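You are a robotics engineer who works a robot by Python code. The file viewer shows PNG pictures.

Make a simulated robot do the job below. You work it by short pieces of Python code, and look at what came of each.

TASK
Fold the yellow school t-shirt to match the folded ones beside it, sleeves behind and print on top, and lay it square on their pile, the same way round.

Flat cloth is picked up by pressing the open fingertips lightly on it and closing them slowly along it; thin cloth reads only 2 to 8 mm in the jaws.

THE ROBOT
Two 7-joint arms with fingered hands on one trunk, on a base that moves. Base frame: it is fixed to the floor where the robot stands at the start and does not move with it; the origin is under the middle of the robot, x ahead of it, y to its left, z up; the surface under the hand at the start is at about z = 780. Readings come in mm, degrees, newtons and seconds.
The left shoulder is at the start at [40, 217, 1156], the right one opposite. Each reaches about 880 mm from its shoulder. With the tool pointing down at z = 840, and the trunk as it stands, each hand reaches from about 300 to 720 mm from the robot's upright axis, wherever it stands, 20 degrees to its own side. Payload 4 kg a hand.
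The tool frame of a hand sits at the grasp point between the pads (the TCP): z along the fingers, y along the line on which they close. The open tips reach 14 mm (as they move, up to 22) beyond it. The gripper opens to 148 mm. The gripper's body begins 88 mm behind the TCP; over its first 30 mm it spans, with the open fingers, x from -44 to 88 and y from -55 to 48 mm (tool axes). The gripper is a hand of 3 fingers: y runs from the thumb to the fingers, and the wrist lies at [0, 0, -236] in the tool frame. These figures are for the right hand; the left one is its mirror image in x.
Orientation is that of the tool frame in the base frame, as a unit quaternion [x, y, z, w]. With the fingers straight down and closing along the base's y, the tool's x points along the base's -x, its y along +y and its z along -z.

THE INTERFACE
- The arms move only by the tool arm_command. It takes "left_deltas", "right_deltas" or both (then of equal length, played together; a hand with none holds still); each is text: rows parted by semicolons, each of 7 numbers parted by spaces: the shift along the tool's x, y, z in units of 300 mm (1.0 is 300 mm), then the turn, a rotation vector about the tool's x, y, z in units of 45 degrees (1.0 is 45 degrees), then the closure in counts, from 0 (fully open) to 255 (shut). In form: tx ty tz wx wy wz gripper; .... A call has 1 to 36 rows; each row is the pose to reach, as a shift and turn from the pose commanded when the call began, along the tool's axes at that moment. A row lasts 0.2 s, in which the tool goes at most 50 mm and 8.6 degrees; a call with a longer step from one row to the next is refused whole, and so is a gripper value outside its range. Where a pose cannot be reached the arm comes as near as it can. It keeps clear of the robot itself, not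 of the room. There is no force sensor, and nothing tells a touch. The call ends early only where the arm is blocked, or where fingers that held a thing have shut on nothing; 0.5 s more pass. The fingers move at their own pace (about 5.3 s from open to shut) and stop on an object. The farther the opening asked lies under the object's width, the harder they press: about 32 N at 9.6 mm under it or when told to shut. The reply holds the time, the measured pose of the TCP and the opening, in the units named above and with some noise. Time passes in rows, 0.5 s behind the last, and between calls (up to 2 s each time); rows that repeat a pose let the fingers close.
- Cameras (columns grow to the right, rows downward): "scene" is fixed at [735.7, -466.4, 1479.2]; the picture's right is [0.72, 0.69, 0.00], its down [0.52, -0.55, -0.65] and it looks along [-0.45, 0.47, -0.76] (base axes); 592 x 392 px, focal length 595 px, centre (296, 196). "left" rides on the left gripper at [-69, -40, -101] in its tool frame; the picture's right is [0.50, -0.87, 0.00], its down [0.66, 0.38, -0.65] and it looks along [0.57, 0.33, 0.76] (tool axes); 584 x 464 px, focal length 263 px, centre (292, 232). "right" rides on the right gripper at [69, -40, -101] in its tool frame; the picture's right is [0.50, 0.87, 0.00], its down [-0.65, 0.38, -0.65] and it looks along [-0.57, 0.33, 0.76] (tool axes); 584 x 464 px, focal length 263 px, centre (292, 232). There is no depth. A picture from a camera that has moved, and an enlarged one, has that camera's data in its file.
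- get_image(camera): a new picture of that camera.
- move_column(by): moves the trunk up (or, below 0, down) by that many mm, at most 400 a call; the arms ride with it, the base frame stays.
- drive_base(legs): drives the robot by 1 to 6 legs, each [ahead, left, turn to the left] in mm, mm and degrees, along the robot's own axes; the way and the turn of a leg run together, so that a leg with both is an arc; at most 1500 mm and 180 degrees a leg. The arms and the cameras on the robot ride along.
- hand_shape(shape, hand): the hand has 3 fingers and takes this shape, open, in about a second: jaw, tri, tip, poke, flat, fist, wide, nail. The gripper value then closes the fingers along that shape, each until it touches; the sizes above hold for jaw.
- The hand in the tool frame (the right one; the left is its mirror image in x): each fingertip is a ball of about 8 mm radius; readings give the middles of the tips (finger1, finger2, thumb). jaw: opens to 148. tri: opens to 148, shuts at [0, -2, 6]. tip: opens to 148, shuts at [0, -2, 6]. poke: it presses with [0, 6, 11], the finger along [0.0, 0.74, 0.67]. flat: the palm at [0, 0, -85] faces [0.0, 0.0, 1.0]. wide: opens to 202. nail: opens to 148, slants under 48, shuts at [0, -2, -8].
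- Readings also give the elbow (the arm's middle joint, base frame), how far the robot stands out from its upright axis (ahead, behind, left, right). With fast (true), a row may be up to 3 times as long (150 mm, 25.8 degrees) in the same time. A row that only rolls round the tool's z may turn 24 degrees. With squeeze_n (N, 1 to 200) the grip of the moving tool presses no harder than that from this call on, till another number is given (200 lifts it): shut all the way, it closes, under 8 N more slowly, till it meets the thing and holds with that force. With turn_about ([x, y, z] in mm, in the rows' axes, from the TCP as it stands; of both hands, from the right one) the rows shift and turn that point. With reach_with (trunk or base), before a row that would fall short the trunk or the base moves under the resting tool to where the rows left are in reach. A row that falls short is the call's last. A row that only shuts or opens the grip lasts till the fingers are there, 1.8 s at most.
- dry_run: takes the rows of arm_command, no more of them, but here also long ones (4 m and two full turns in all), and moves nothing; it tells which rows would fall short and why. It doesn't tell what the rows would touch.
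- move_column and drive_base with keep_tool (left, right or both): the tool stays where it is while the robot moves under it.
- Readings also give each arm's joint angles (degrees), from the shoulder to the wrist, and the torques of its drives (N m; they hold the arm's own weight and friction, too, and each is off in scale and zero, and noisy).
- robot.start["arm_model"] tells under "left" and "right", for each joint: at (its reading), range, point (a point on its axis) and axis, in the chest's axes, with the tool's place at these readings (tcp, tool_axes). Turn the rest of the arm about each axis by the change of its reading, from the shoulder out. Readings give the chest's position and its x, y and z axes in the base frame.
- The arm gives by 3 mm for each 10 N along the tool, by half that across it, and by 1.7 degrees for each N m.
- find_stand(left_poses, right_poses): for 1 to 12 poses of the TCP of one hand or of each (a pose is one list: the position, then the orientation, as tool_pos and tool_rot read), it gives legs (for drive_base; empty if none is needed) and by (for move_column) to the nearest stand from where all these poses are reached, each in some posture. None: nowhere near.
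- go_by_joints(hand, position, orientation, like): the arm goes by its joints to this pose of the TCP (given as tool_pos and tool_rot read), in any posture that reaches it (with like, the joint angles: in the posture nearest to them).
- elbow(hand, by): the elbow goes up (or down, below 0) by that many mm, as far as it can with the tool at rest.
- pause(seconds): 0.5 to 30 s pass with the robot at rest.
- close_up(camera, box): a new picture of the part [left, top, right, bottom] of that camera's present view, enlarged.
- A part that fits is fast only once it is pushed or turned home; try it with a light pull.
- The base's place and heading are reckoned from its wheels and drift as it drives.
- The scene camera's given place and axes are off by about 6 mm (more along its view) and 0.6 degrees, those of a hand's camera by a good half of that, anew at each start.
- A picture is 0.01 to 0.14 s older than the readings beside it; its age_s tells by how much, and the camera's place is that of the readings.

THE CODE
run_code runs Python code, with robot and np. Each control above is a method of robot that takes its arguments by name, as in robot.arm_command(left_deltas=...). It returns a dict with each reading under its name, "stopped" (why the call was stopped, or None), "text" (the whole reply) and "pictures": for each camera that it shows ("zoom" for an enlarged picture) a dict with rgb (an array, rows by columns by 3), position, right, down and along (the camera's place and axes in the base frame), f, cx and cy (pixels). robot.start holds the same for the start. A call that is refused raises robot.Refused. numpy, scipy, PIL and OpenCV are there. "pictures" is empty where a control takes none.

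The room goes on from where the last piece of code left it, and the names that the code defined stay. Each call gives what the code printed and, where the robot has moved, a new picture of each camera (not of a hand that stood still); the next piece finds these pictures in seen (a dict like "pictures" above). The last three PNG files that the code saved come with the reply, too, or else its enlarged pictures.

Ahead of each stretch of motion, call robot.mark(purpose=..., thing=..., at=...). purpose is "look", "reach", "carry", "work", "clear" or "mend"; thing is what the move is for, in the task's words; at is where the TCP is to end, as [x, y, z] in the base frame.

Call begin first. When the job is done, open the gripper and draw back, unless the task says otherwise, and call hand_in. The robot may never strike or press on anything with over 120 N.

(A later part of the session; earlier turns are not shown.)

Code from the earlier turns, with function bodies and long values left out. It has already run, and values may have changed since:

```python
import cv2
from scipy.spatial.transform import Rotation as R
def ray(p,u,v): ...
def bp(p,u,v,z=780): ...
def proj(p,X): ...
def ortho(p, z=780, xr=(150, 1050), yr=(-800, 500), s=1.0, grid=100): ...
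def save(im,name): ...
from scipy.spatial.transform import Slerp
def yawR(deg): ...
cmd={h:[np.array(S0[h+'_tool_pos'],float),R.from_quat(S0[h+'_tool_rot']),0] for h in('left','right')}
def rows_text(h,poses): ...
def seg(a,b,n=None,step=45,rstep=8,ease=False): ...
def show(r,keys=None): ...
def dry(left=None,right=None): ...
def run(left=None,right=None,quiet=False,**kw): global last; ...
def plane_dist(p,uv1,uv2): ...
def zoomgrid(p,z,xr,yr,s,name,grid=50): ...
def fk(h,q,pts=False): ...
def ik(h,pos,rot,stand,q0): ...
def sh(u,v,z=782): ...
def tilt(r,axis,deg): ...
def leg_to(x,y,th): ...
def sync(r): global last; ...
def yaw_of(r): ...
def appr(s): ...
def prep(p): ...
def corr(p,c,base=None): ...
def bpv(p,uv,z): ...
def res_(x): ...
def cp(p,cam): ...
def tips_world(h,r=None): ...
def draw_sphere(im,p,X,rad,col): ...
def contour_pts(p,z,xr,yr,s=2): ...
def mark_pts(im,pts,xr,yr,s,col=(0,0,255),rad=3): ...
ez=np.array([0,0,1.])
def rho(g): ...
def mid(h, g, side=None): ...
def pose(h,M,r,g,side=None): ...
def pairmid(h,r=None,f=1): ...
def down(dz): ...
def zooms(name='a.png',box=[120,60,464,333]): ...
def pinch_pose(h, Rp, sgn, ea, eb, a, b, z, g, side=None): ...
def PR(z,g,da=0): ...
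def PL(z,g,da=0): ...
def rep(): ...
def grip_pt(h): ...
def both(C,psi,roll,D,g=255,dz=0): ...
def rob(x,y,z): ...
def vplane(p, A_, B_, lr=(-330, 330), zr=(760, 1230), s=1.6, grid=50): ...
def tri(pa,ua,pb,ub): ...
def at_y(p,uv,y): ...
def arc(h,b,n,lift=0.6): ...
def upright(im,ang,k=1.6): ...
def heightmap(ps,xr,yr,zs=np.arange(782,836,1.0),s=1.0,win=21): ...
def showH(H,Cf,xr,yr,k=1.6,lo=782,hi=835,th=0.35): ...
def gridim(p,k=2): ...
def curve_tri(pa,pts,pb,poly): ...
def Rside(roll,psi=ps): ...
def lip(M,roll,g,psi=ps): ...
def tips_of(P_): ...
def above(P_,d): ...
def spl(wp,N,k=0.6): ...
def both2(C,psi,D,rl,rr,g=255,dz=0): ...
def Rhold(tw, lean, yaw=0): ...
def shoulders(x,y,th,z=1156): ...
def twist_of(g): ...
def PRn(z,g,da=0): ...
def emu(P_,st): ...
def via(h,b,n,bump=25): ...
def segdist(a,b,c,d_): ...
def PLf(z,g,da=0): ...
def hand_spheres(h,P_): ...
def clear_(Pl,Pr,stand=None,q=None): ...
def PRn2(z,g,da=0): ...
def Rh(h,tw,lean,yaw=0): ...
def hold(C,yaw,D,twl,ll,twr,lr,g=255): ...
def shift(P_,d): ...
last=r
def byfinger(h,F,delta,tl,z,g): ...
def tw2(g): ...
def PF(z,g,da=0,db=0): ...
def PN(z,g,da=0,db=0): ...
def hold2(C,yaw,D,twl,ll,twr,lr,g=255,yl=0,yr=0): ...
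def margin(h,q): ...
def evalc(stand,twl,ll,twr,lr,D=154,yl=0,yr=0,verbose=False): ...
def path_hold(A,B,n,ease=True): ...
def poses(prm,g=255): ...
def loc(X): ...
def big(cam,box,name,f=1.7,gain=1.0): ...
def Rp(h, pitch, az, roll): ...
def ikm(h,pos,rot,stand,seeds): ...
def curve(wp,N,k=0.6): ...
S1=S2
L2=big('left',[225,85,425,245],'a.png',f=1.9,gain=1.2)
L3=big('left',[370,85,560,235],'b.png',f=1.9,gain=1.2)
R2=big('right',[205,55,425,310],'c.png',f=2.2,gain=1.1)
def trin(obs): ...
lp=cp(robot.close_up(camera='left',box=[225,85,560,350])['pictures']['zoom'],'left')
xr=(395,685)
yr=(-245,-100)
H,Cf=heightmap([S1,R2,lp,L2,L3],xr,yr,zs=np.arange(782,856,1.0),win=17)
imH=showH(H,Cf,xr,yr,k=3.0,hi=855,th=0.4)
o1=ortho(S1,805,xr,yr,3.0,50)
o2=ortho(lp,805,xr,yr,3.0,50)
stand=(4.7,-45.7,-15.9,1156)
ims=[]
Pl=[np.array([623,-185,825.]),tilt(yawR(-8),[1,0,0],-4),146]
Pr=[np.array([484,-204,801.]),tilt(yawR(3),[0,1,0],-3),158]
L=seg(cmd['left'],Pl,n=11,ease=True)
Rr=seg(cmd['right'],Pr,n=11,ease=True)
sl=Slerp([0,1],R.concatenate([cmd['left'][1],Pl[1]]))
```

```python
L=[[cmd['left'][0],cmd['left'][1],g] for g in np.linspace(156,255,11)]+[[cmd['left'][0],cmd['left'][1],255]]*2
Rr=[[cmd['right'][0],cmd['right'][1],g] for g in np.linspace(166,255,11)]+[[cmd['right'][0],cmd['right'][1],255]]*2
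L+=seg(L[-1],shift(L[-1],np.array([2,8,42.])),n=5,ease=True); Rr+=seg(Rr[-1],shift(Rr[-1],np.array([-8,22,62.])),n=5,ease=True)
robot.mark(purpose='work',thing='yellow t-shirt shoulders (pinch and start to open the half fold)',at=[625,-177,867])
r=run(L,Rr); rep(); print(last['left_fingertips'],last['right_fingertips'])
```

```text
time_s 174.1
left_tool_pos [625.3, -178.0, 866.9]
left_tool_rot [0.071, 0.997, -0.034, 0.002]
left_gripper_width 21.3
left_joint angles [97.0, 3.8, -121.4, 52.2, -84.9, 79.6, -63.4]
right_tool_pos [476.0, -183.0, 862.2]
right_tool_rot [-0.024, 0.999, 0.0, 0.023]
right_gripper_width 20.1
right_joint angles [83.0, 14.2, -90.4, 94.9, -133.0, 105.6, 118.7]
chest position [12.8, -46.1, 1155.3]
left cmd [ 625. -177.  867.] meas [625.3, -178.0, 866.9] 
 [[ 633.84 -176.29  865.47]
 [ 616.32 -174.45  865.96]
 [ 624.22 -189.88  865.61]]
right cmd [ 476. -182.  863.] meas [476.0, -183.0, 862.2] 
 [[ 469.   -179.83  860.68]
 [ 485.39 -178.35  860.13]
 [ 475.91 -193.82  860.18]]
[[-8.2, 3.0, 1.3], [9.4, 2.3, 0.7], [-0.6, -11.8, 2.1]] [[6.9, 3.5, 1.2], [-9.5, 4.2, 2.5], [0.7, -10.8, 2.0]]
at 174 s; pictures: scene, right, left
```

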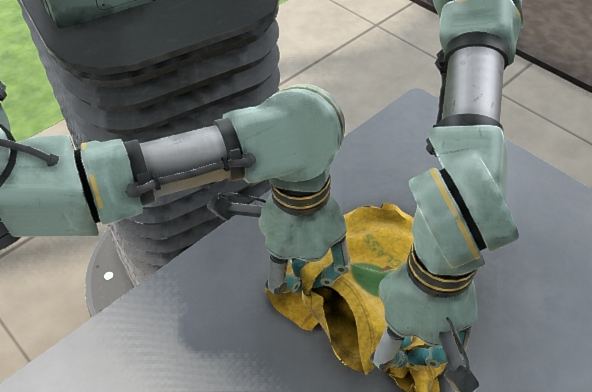

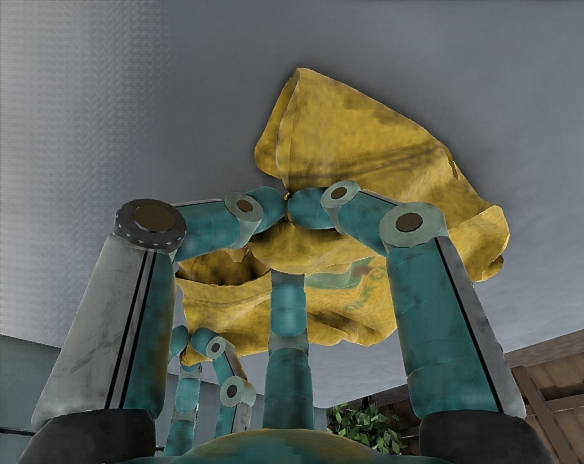

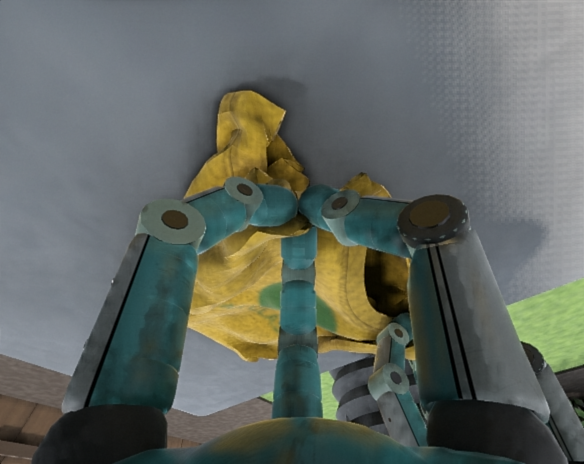

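```python
BB=np.array([0,1,2.])
def hold3(v,g=255):
    # v: Cx,Cy,Cz,lineyaw,D, twl,leanl,yawl, twr,leanr,yawr
    e=R.from_euler('z',v[3],degrees=True).apply([1,0,0]); out=[]
    for s_,(tw,le,yw) in((1,v[5:8]),(-1,v[8:11])):
        r_=R.from_euler('x',-le,degrees=True)*R.from_euler('y',-tw,degrees=True)*yawR(yw)
        out.append([np.array(v[:3],float)+e*s_*v[4]/2-r_.apply(BB),r_,g])
    return out
def poses3(prm,g=255):
    P_=[hold3(v,g) for v in prm]; return [p[0] for p in P_],[p[1] for p in P_]
c3=np.array([550.6,-178.5,863,1.9,149,0,4,-8,3,0,3.])
a,b=hold3(c3)
for h,p in(('left',a),('right',b)): print(h,p[0]-cmd[h][0],np.degrees((p[1]*cmd[h][1].inv()).as_rotvec()))
wp=[c3,[543,-135,925,1,152,0,8,-8,2,0,3],[534,-65,972,0,155,0,14,-8,0,0,3],[528,5,988,0,156,0,18,-8,0,0,3]]
prm=curve(wp,12); L,Rr=poses3(prm)
q={'left':np.array(last['left_joint angles']),'right':np.array(last['right_joint angles'])}
print([clear_(a,b,stand,q) for a,b in zip(L,Rr)],q)
robot.mark(purpose='mend',thing='yellow t-shirt (open the half fold, face down)',at=[float(x) for x in L[-1][0].round()])
r=run(L,Rr); c3=prm[-1].copy()
S2=big('scene',[250,90,530,392],'a.png',f=2.3,gain=1.35)
```

```text
left [-0.08  0.12 -1.94] [0. 0. 0.]
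right [0.09 0.03 2.  ] [ 0.  0. -0.]
[45, 45, 46, 47, 47, 48, 48, 49, 49, 50, 50, 50] {'left': array([ 112.52,   41.09, -117.61,   86.93,  -82.55,   76.27,  -66.97]), 'right': array([  95.73,  -12.54,  -84.23,   77.63, -124.74,  117.51,  122.29]), 'lefte': np.float64(6.480814245122685e-05), 'righte': np.float64(0.00011520955795323013)}
time_s 178.3
left_tool_pos [605.7, 4.6, 990.8]
left_tool_rot [0.069, 0.985, -0.157, 0.011]
left_gripper_width 20.9
left_joint angles [113.8, 41.5, -118.2, 89.1, -82.6, 75.1, -65.1]
right_tool_pos [449.9, 2.9, 989.5]
right_tool_rot [-0.024, 1.0, 0.0, 0.001]
right_gripper_width 20.1
right_joint angles [96.1, -11.7, -84.3, 80.2, -124.5, 117.1, 124.5]
chest position [12.7, -43.6, 1158.4]
at 179 s; pictures: scene, right, left, a.png
```

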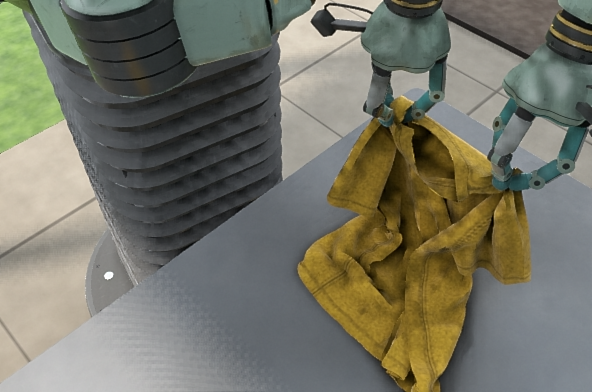

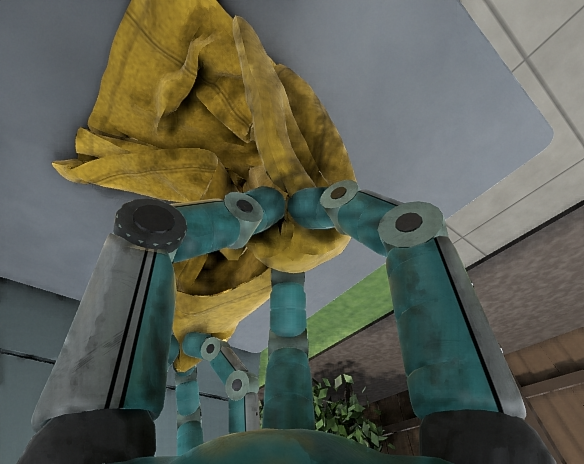

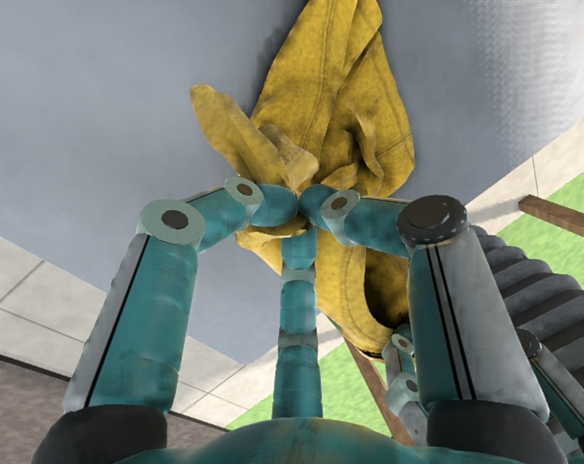

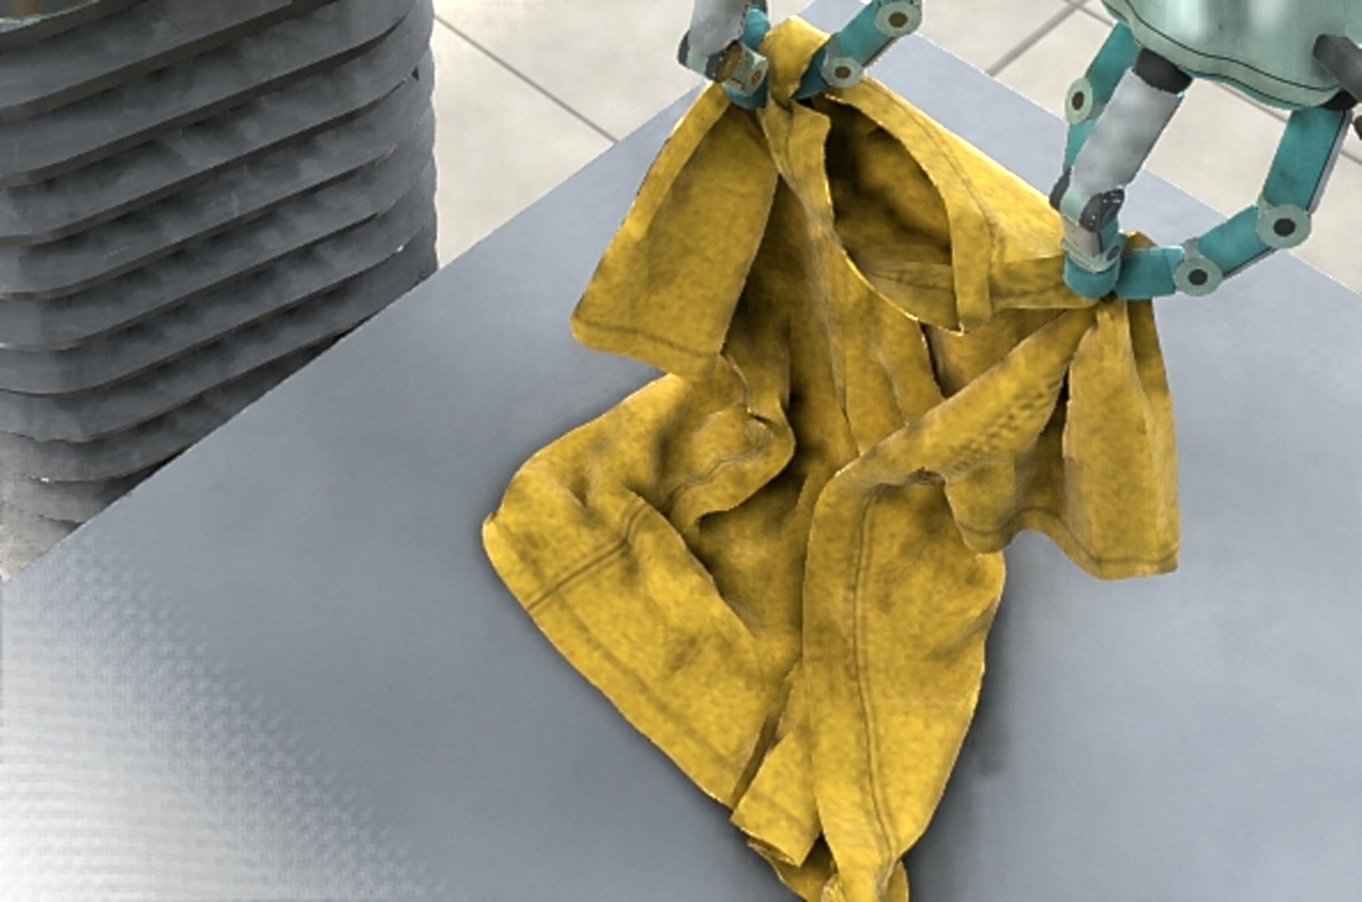

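```python
wp=[c3,[524,-70,1110,0,160,8,26,-8,8,0,3],[520,-160,1230,0,164,18,36,-8,16,0,3],[520,-240,1305,0,166,25,42,-8,22,0,3]]
prm=curve(wp,16); L,Rr=poses3(prm)
q={'left':np.array(last['left_joint angles']),'right':np.array(last['right_joint angles'])}
print([clear_(a,b,stand,q) for a,b in zip(L,Rr)],q)
d=robot.dry_run(left_deltas=rows_text('left',L),right_deltas=rows_text('right',Rr)); print(d['text'])
if 'every row is in reach' in d['text']:
    robot.mark(purpose='mend',thing='yellow t-shirt (hang it straight by the shoulders)',at=[float(x) for x in L[-1][0].round()])
    r=run(L,Rr); c3=prm[-1].copy()
```

```text
[51, 52, 54, 55, 56, 57, 59, 58, 56, 53, 52, 50, 48, 47, 46, 45] {'left': array([ 130.91,   15.74, -103.37,   70.12,  -83.41,   66.15,  -34.01]), 'right': array([ 130.42,   21.89,  -79.45,   85.03, -117.1 ,  129.57,   93.83]), 'lefte': np.float64(0.0001042633547175149), 'righte': np.float64(0.00012621724681875882)}
every row is in reach
left fingertips at the last pose, as now bent (base frame): [[609.0, -238.0, 1309.0], [594.0, -241.0, 1302.0], [600.0, -251.0, 1313.0]]
right fingertips at the last pose, as now bent (base frame): [[429.0, -240.0, 1303.0], [445.0, -238.0, 1308.0], [437.0, -254.0, 1305.0]]
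time_s 182.4
left_tool_pos [600.6, -242.2, 1307.6]
left_tool_rot [-0.014, 0.915, -0.333, 0.226]
left_gripper_width 20.1
left_joint angles [132.8, 15.6, -104.5, 71.2, -82.2, 65.6, -33.0]
right_tool_pos [435.7, -244.4, 1306.1]
right_tool_rot [-0.024, 0.982, -0.004, 0.189]
right_gripper_width 19.4
right_joint angles [131.4, 22.5, -79.4, 85.9, -116.6, 130.1, 94.2]
chest position [11.6, -46.0, 1154.9]
at 182 s; pictures: scene, right, left
```

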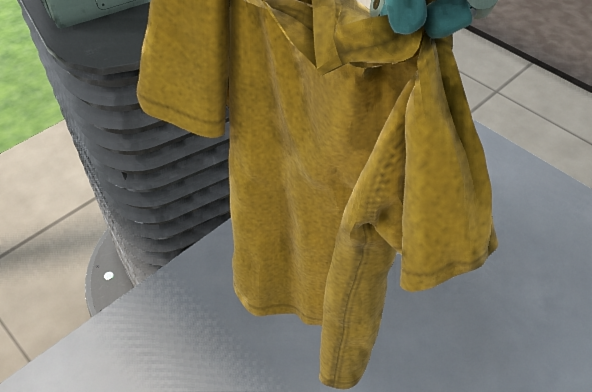

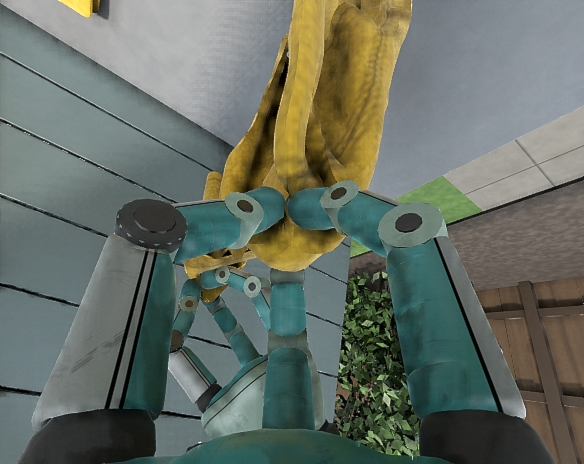

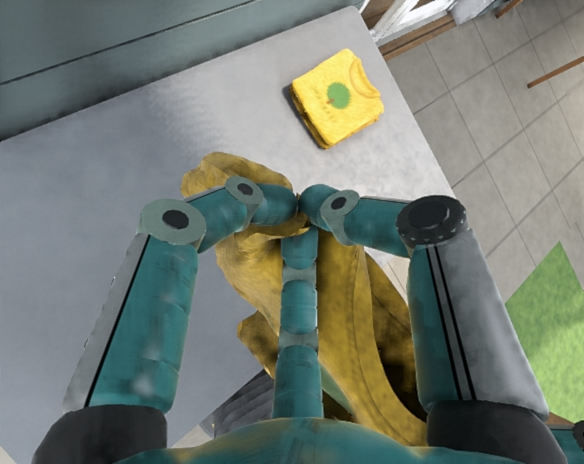

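```python
S2=big('scene',[120,0,520,392],'a.png',f=2.3,gain=1.4)
R2=big('right',[170,0,430,320],'b.png',f=2.0,gain=1.2)
L2=big('left',[170,140,470,464],'c.png',f=2.0,gain=1.2)
```

```text
at 185 s; pictures: a.png, b.png, c.png
```

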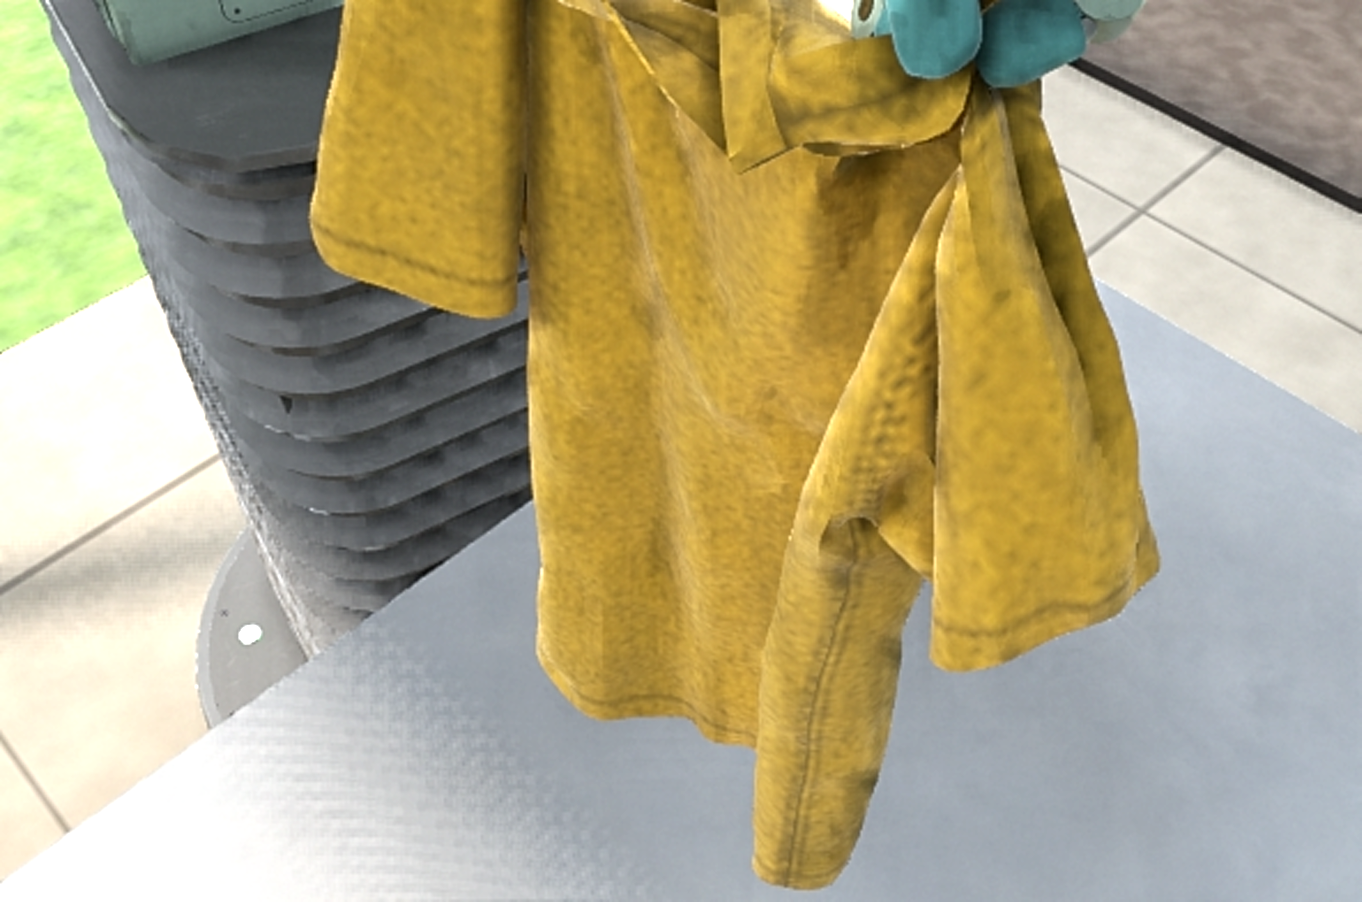

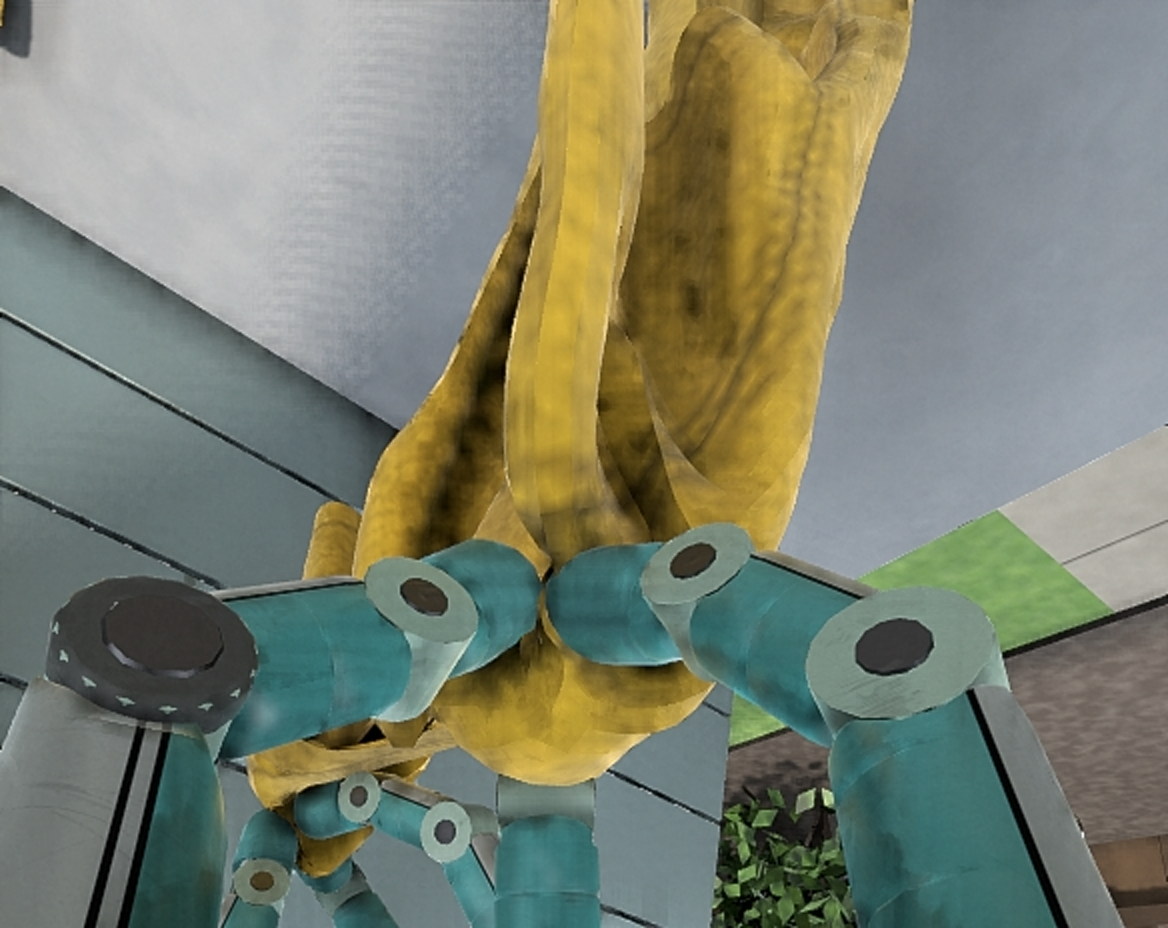

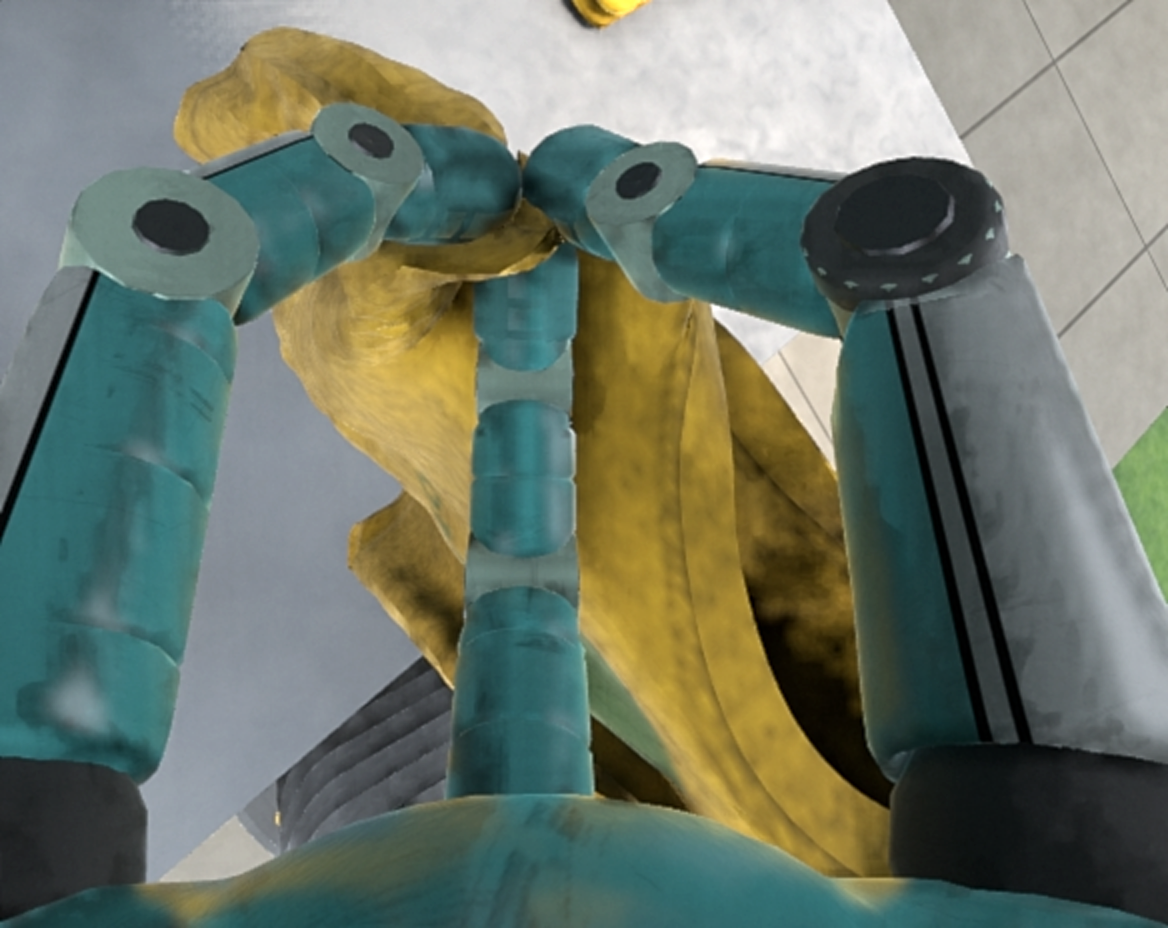

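```python
R3=big('right',[250,0,450,160],'b.png',f=1.6,gain=1.2)
for z in(810,830,850):
    print(z,'scene hem',[bp(S2,u,v,z)[:2].round().tolist() for u,v in[(540,660),(590,715),(680,715),(755,745),(755,870),(795,886),(835,885)]])
    print('  left',[bp(L2,u,v,z)[:2].round().tolist() for u,v in[(350,545),(405,492),(455,690)]])
    print('  right',[bp(R2,u,v,z)[:2].round().tolist() for u,v in[(910,0),(650,0),(330,505)]])
for z in(1100,1130): print(z,'underarm far',bp(S2,860,520,z).round(),'near cuff',bp(S2,320,250,z).round(),bp(S2,515,312,z).round(),'far cuff',bp(S2,940,665,z).round(),bp(S2,1158,570,z).round(), 'right cam near underarm',bp(R2,820,60,z).round())
print(S2['position'],R2['position'],L2['position'])
```

```text
810 scene hem [[399.0, -228.0], [445.0, -233.0], [480.0, -199.0], [522.0, -184.0], [569.0, -236.0], [589.0, -229.0], [603.0, -214.0]]
  left [[415.0, -155.0], [419.0, -212.0], [263.0, -149.0]]
  right [[447.0, -122.0], [529.0, -241.0], [1127.0, -271.0]]
830 scene hem [[409.0, -236.0], [453.0, -240.0], [488.0, -207.0], [528.0, -192.0], [574.0, -243.0], [593.0, -236.0], [607.0, -222.0]]
  left [[421.0, -156.0], [425.0, -212.0], [274.0, -151.0]]
  right [[443.0, -128.0], [523.0, -243.0], [1099.0, -271.0]]
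850 scene hem [[419.0, -243.0], [462.0, -247.0], [495.0, -215.0], [535.0, -201.0], [579.0, -250.0], [598.0, -243.0], [611.0, -229.0]]
  left [[428.0, -157.0], [432.0, -212.0], [286.0, -153.0]]
  right [[439.0, -134.0], [516.0, -244.0], [1071.0, -272.0]]
1100 underarm far [ 584. -218. 1100.] near cuff [ 336. -263. 1100.] [ 421. -232. 1100.] far cuff [ 638. -245. 1100.] [ 669. -165. 1100.] right cam near underarm [ 414. -215. 1100.]
1130 underarm far [ 596. -237. 1130.] near cuff [ 368. -279. 1130.] [ 446. -250. 1130.] far cuff [ 646. -263. 1130.] [ 674. -189. 1130.] right cam near underarm [ 406. -222. 1130.]
[ 735.57 -467.43 1478.33] [ 338.   -284.72 1374.78] [ 612.15 -199.62 1427.06]
at 185 s; pictures: b.png
```

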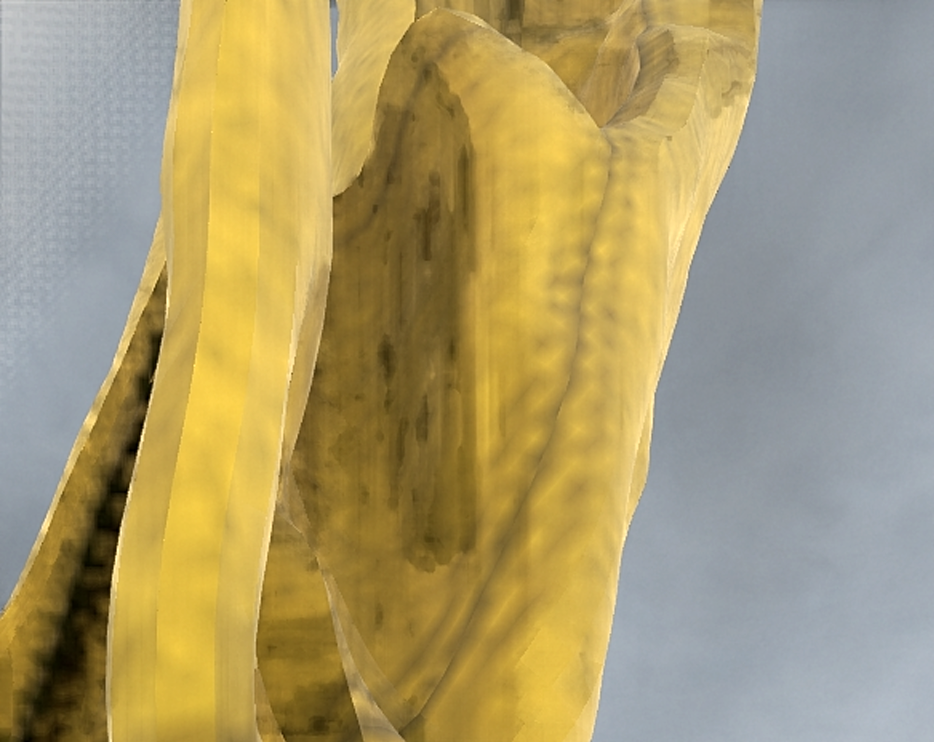

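```python
wpA=[c3,[465,-365,1285,0,166,25,44,-8,20,0,3]]
wpB=[wpA[-1],[480,-335,1256,0,166,24,42,-8,19,0,3],[535,-250,1240,0,167,22,38,-8,17,0,3],[545,-130,1165,0,168,14,30,-8,10,0,3],[535,0,1045,0,168,5,22,-8,3,0,3]]
prm=np.vstack([curve(wpA,6),curve(wpB,20)]); L,Rr=poses3(prm)
d=robot.dry_run(left_deltas=rows_text('left',L),right_deltas=rows_text('right',Rr)); print(d['text'])
if 'every row is in reach' in d['text']:
    robot.mark(purpose='mend',thing='yellow t-shirt (lay it out face down)',at=[float(x) for x in L[-1][0].round()])
    r=run(L,Rr); c3=prm[-1].copy()
    S2=big('scene',[200,60,560,392],'a.png',f=2.3,gain=1.35)
```

```text
every row is in reach
left fingertips at the last pose, as now bent (base frame): [[627.0, -1.0, 1047.0], [611.0, 1.0, 1045.0], [617.0, -13.0, 1049.0]]
right fingertips at the last pose, as now bent (base frame): [[443.0, 0.0, 1046.0], [459.0, 2.0, 1044.0], [451.0, -13.0, 1045.0]]
time_s 190.5
left_tool_pos [618.0, -1.1, 1047.9]
left_tool_rot [0.06, 0.979, -0.188, 0.058]
left_gripper_width 19.8
left_joint angles [119.0, 42.9, -116.3, 89.4, -81.9, 75.0, -63.7]
right_tool_pos [450.5, -2.9, 1047.4]
right_tool_rot [-0.024, 0.999, 0.0, 0.026]
right_gripper_width 18.6
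right_joint angles [102.8, -10.7, -80.9, 80.7, -123.1, 120.8, 122.8]
chest position [12.6, -43.7, 1155.3]
at 191 s; pictures: scene, right, left, a.png
```

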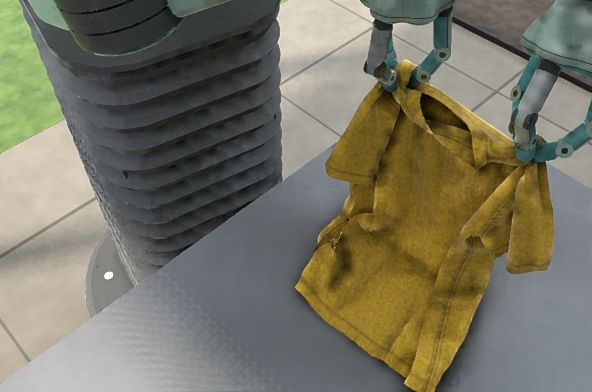

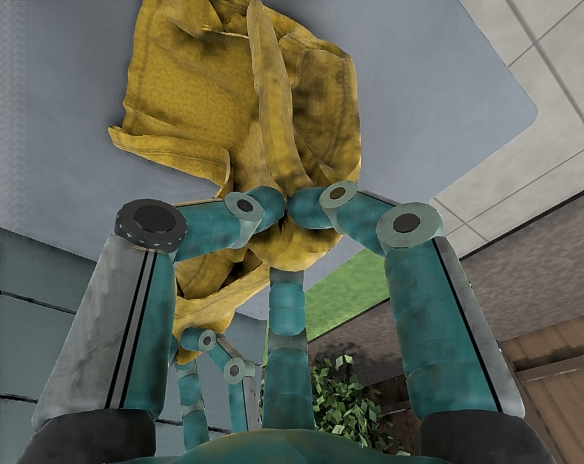

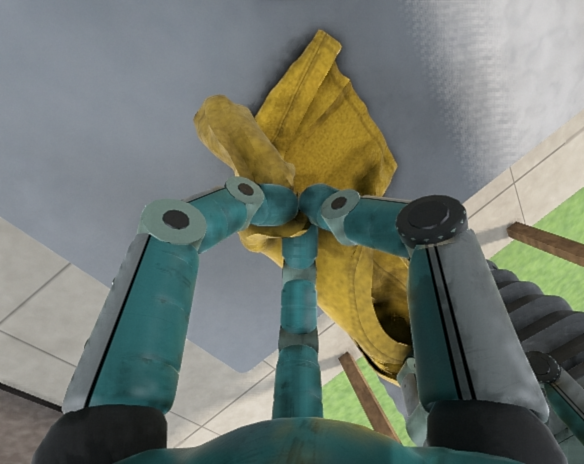

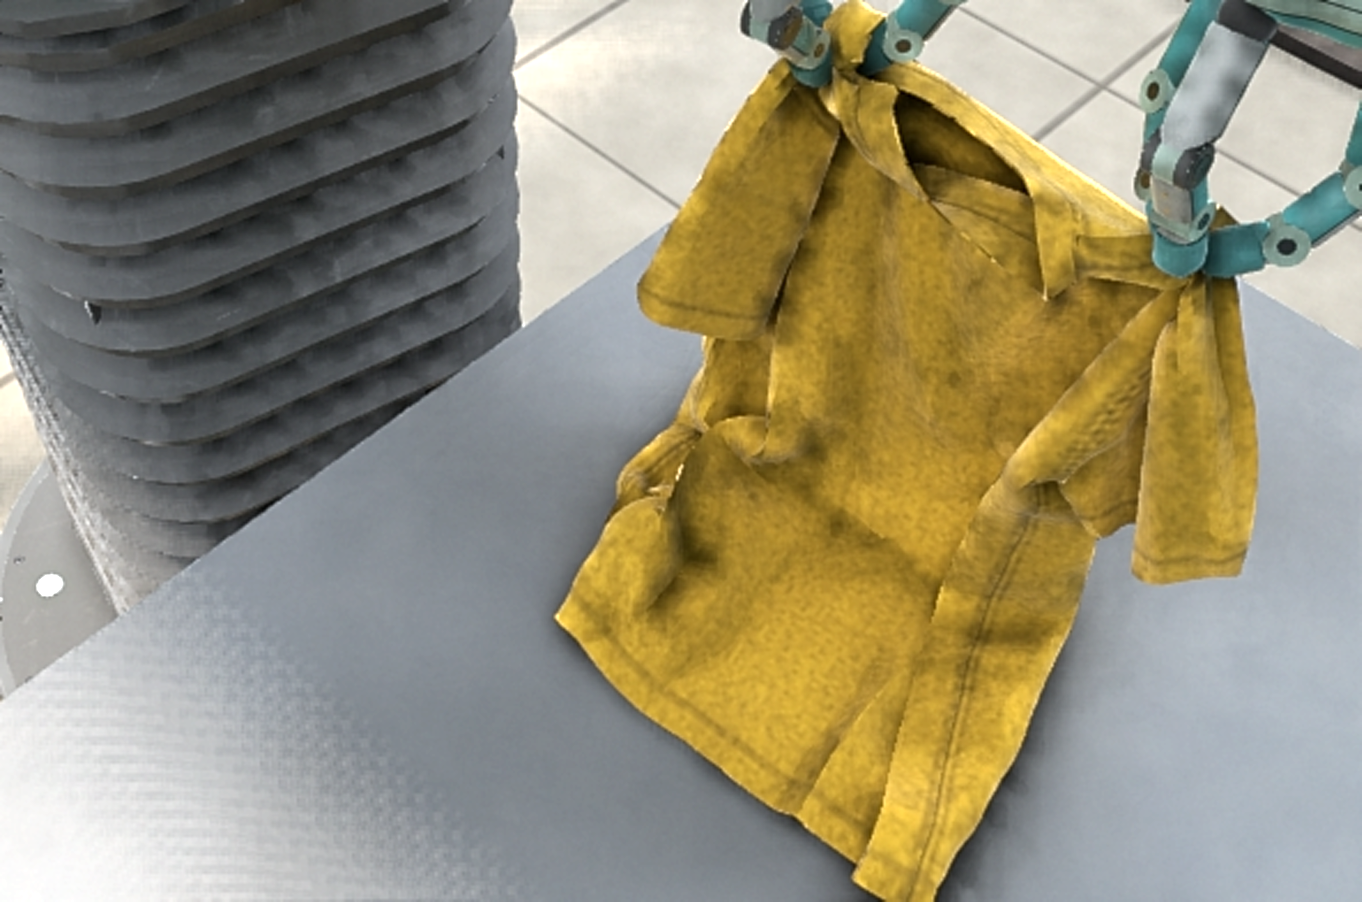

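```python
R2=big('right',[95,0,375,215],'b.png',f=2.0,gain=1.5)
L2=big('left',[230,20,420,210],'c.png',f=1.6,gain=1.3)
kw=dict(z=790,xr=(340,720),yr=(-280,60),s=1.5,grid=50)
save(np.hstack([ortho(p,**kw) for p in(S2,R2,L2)]),'a.png')
```

```text
at 192 s; pictures: b.png, c.png, a.png
```

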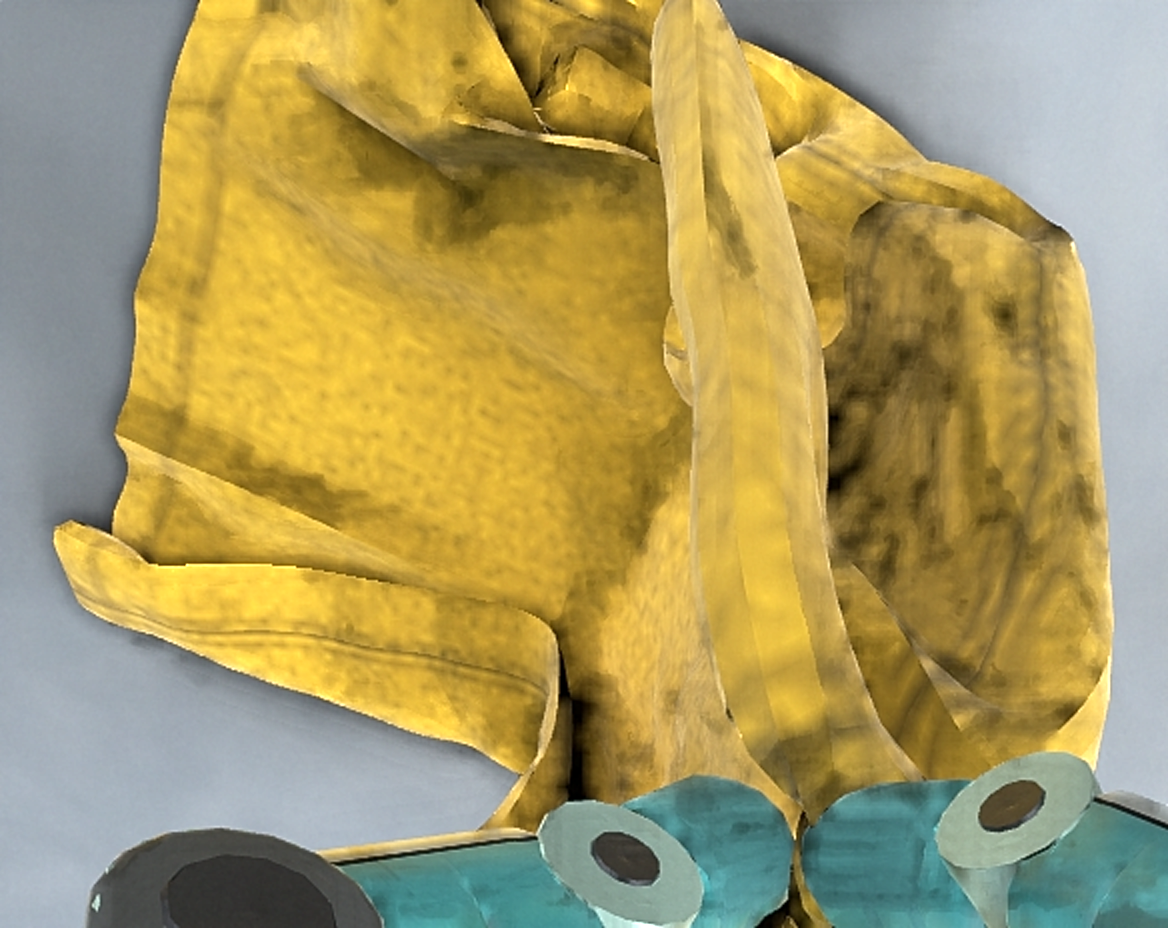

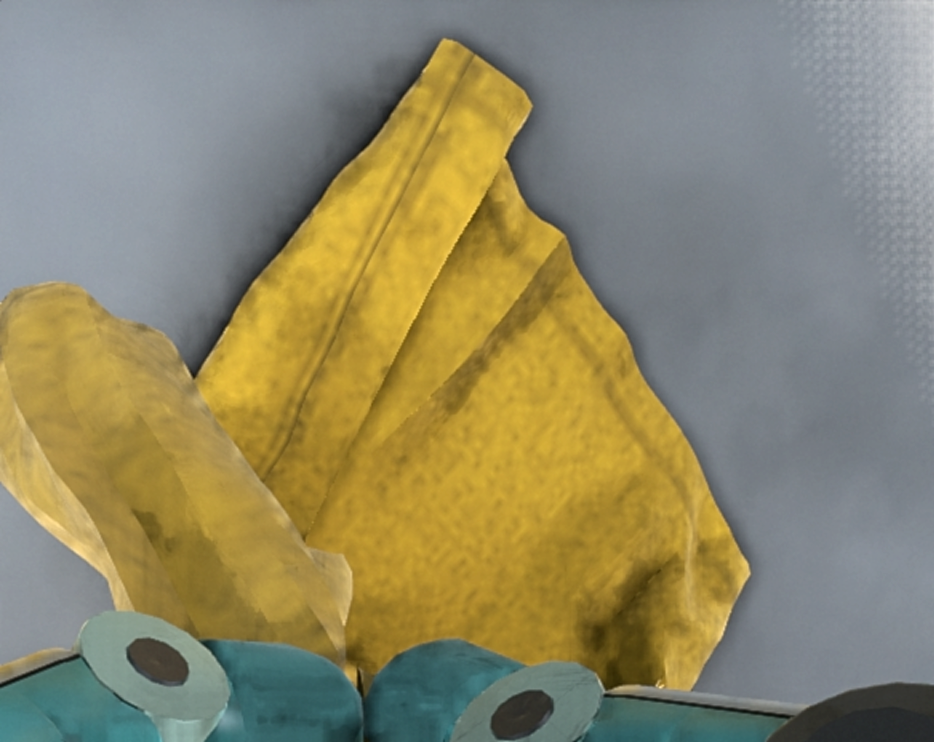

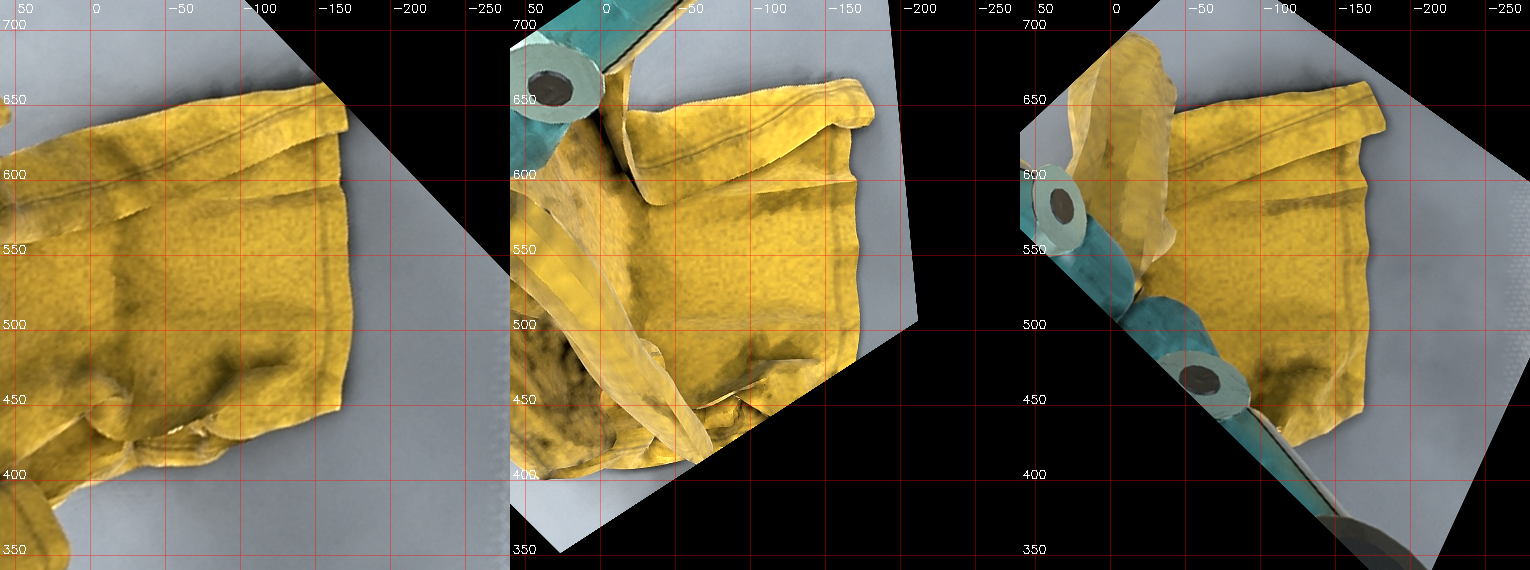

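```python
wp=[c3,[522,-90,1000,0,168,4,18,-8,2,0,3],[508,-185,905,0,170,3,12,-8,1,0,3],[500,-245,825,0,172,2,7,-8,0,0,3],[498,-258,806,0,172,2,6,-8,0,0,3]]
prm=curve(wp,14); L,Rr=poses3(prm)
d=robot.dry_run(left_deltas=rows_text('left',L),right_deltas=rows_text('right',Rr)); print(d['text'])
if 'every row is in reach' in d['text']:
    robot.mark(purpose='mend',thing='yellow t-shirt (set the shoulders down to grip them wider)',at=[float(x) for x in L[-1][0].round()])
    r=run(L,Rr); c3=prm[-1].copy()
```

```text
every row is in reach
left fingertips at the last pose, as now bent (base frame): [[592.0, -259.0, 808.0], [575.0, -257.0, 807.0], [582.0, -272.0, 807.0]]
right fingertips at the last pose, as now bent (base frame): [[404.0, -257.0, 806.0], [420.0, -257.0, 806.0], [412.0, -271.0, 806.0]]
time_s 195.0
left_tool_pos [583.4, -261.6, 808.5]
left_tool_rot [0.069, 0.996, -0.049, 0.023]
left_gripper_width 19.8
left_joint angles [90.0, -6.9, -121.7, 46.2, -86.5, 72.2, -53.8]
right_tool_pos [410.7, -261.3, 807.4]
right_tool_rot [-0.026, 1.0, 0.002, 0.002]
right_gripper_width 18.2
right_joint angles [77.0, 28.6, -93.2, 107.7, -135.7, 101.6, 119.7]
chest position [12.1, -47.1, 1156.3]
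at 195 s; pictures: scene, right, left
```

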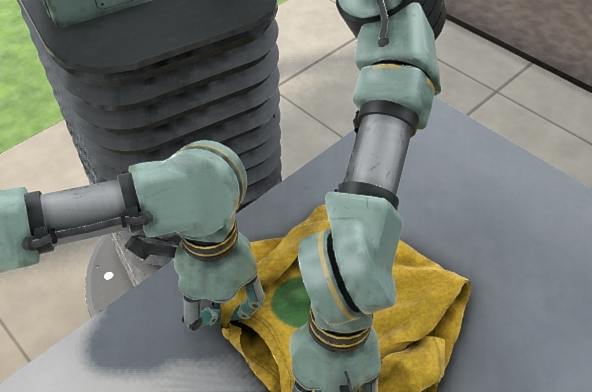

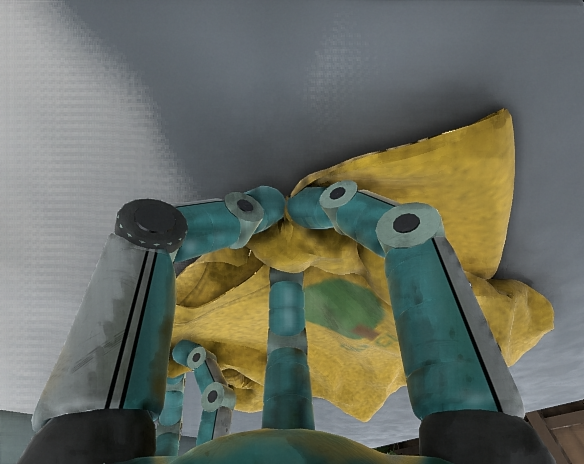

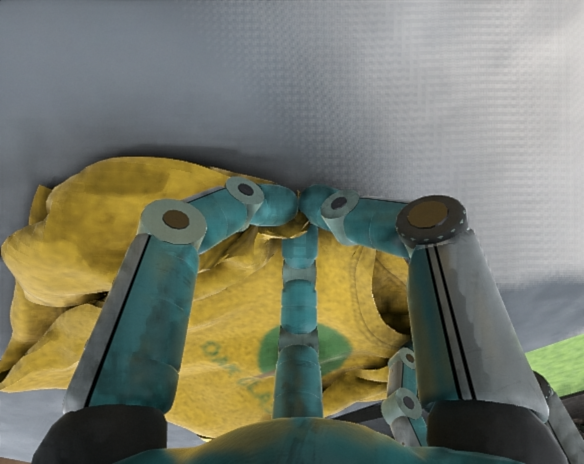

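```python
L=[];Rr=[]
for h,out,tgt in(('left',L,[np.array([622,-212,885.]),tilt(yawR(-8),[1,0,0],-8),152]),('right',Rr,[np.array([385,-212,880.]),yawR(3),152])):
    p0,r0,_=cmd[h]
    out+= [[p0+ez*d,r0,g] for d,g in((0,235),(0,215),(1,200),(5,190),(16,182),(34,174))]
    out+=seg(out[-1],tgt,n=5)
robot.mark(purpose='reach',thing='yellow t-shirt shoulder points',at=[622,-212,885])
r=run(L,Rr)
L2=big('left',[130,80,480,400],'b.png',f=1.6,gain=1.2)
R2=big('right',[130,80,480,400],'c.png',f=1.6,gain=1.3)
S2=big('scene',[200,180,490,392],'s.png',f=1.6,gain=1.35)
kw=dict(z=795,xr=(300,720),yr=(-310,20),s=1.6,grid=50)
save(np.hstack([ortho(p,**kw) for p in(S2,R2,L2)]),'a.png')
```

```text
time_s 199.6
left_tool_pos [622.1, -212.7, 885.3]
left_tool_rot [0.068, 0.995, -0.067, 0.005]
left_gripper_width 58.1
left_joint angles [97.2, 1.3, -119.1, 49.1, -83.1, 79.1, -63.6]
right_tool_pos [384.8, -212.8, 879.5]
right_tool_rot [-0.026, 1.0, 0.001, 0.001]
right_gripper_width 57.4
right_joint angles [83.4, 24.0, -89.4, 116.1, -132.4, 110.4, 127.4]
chest position [12.5, -46.4, 1156.3]
at 200 s; pictures: scene, right, left, c.png, s.png, a.png
```

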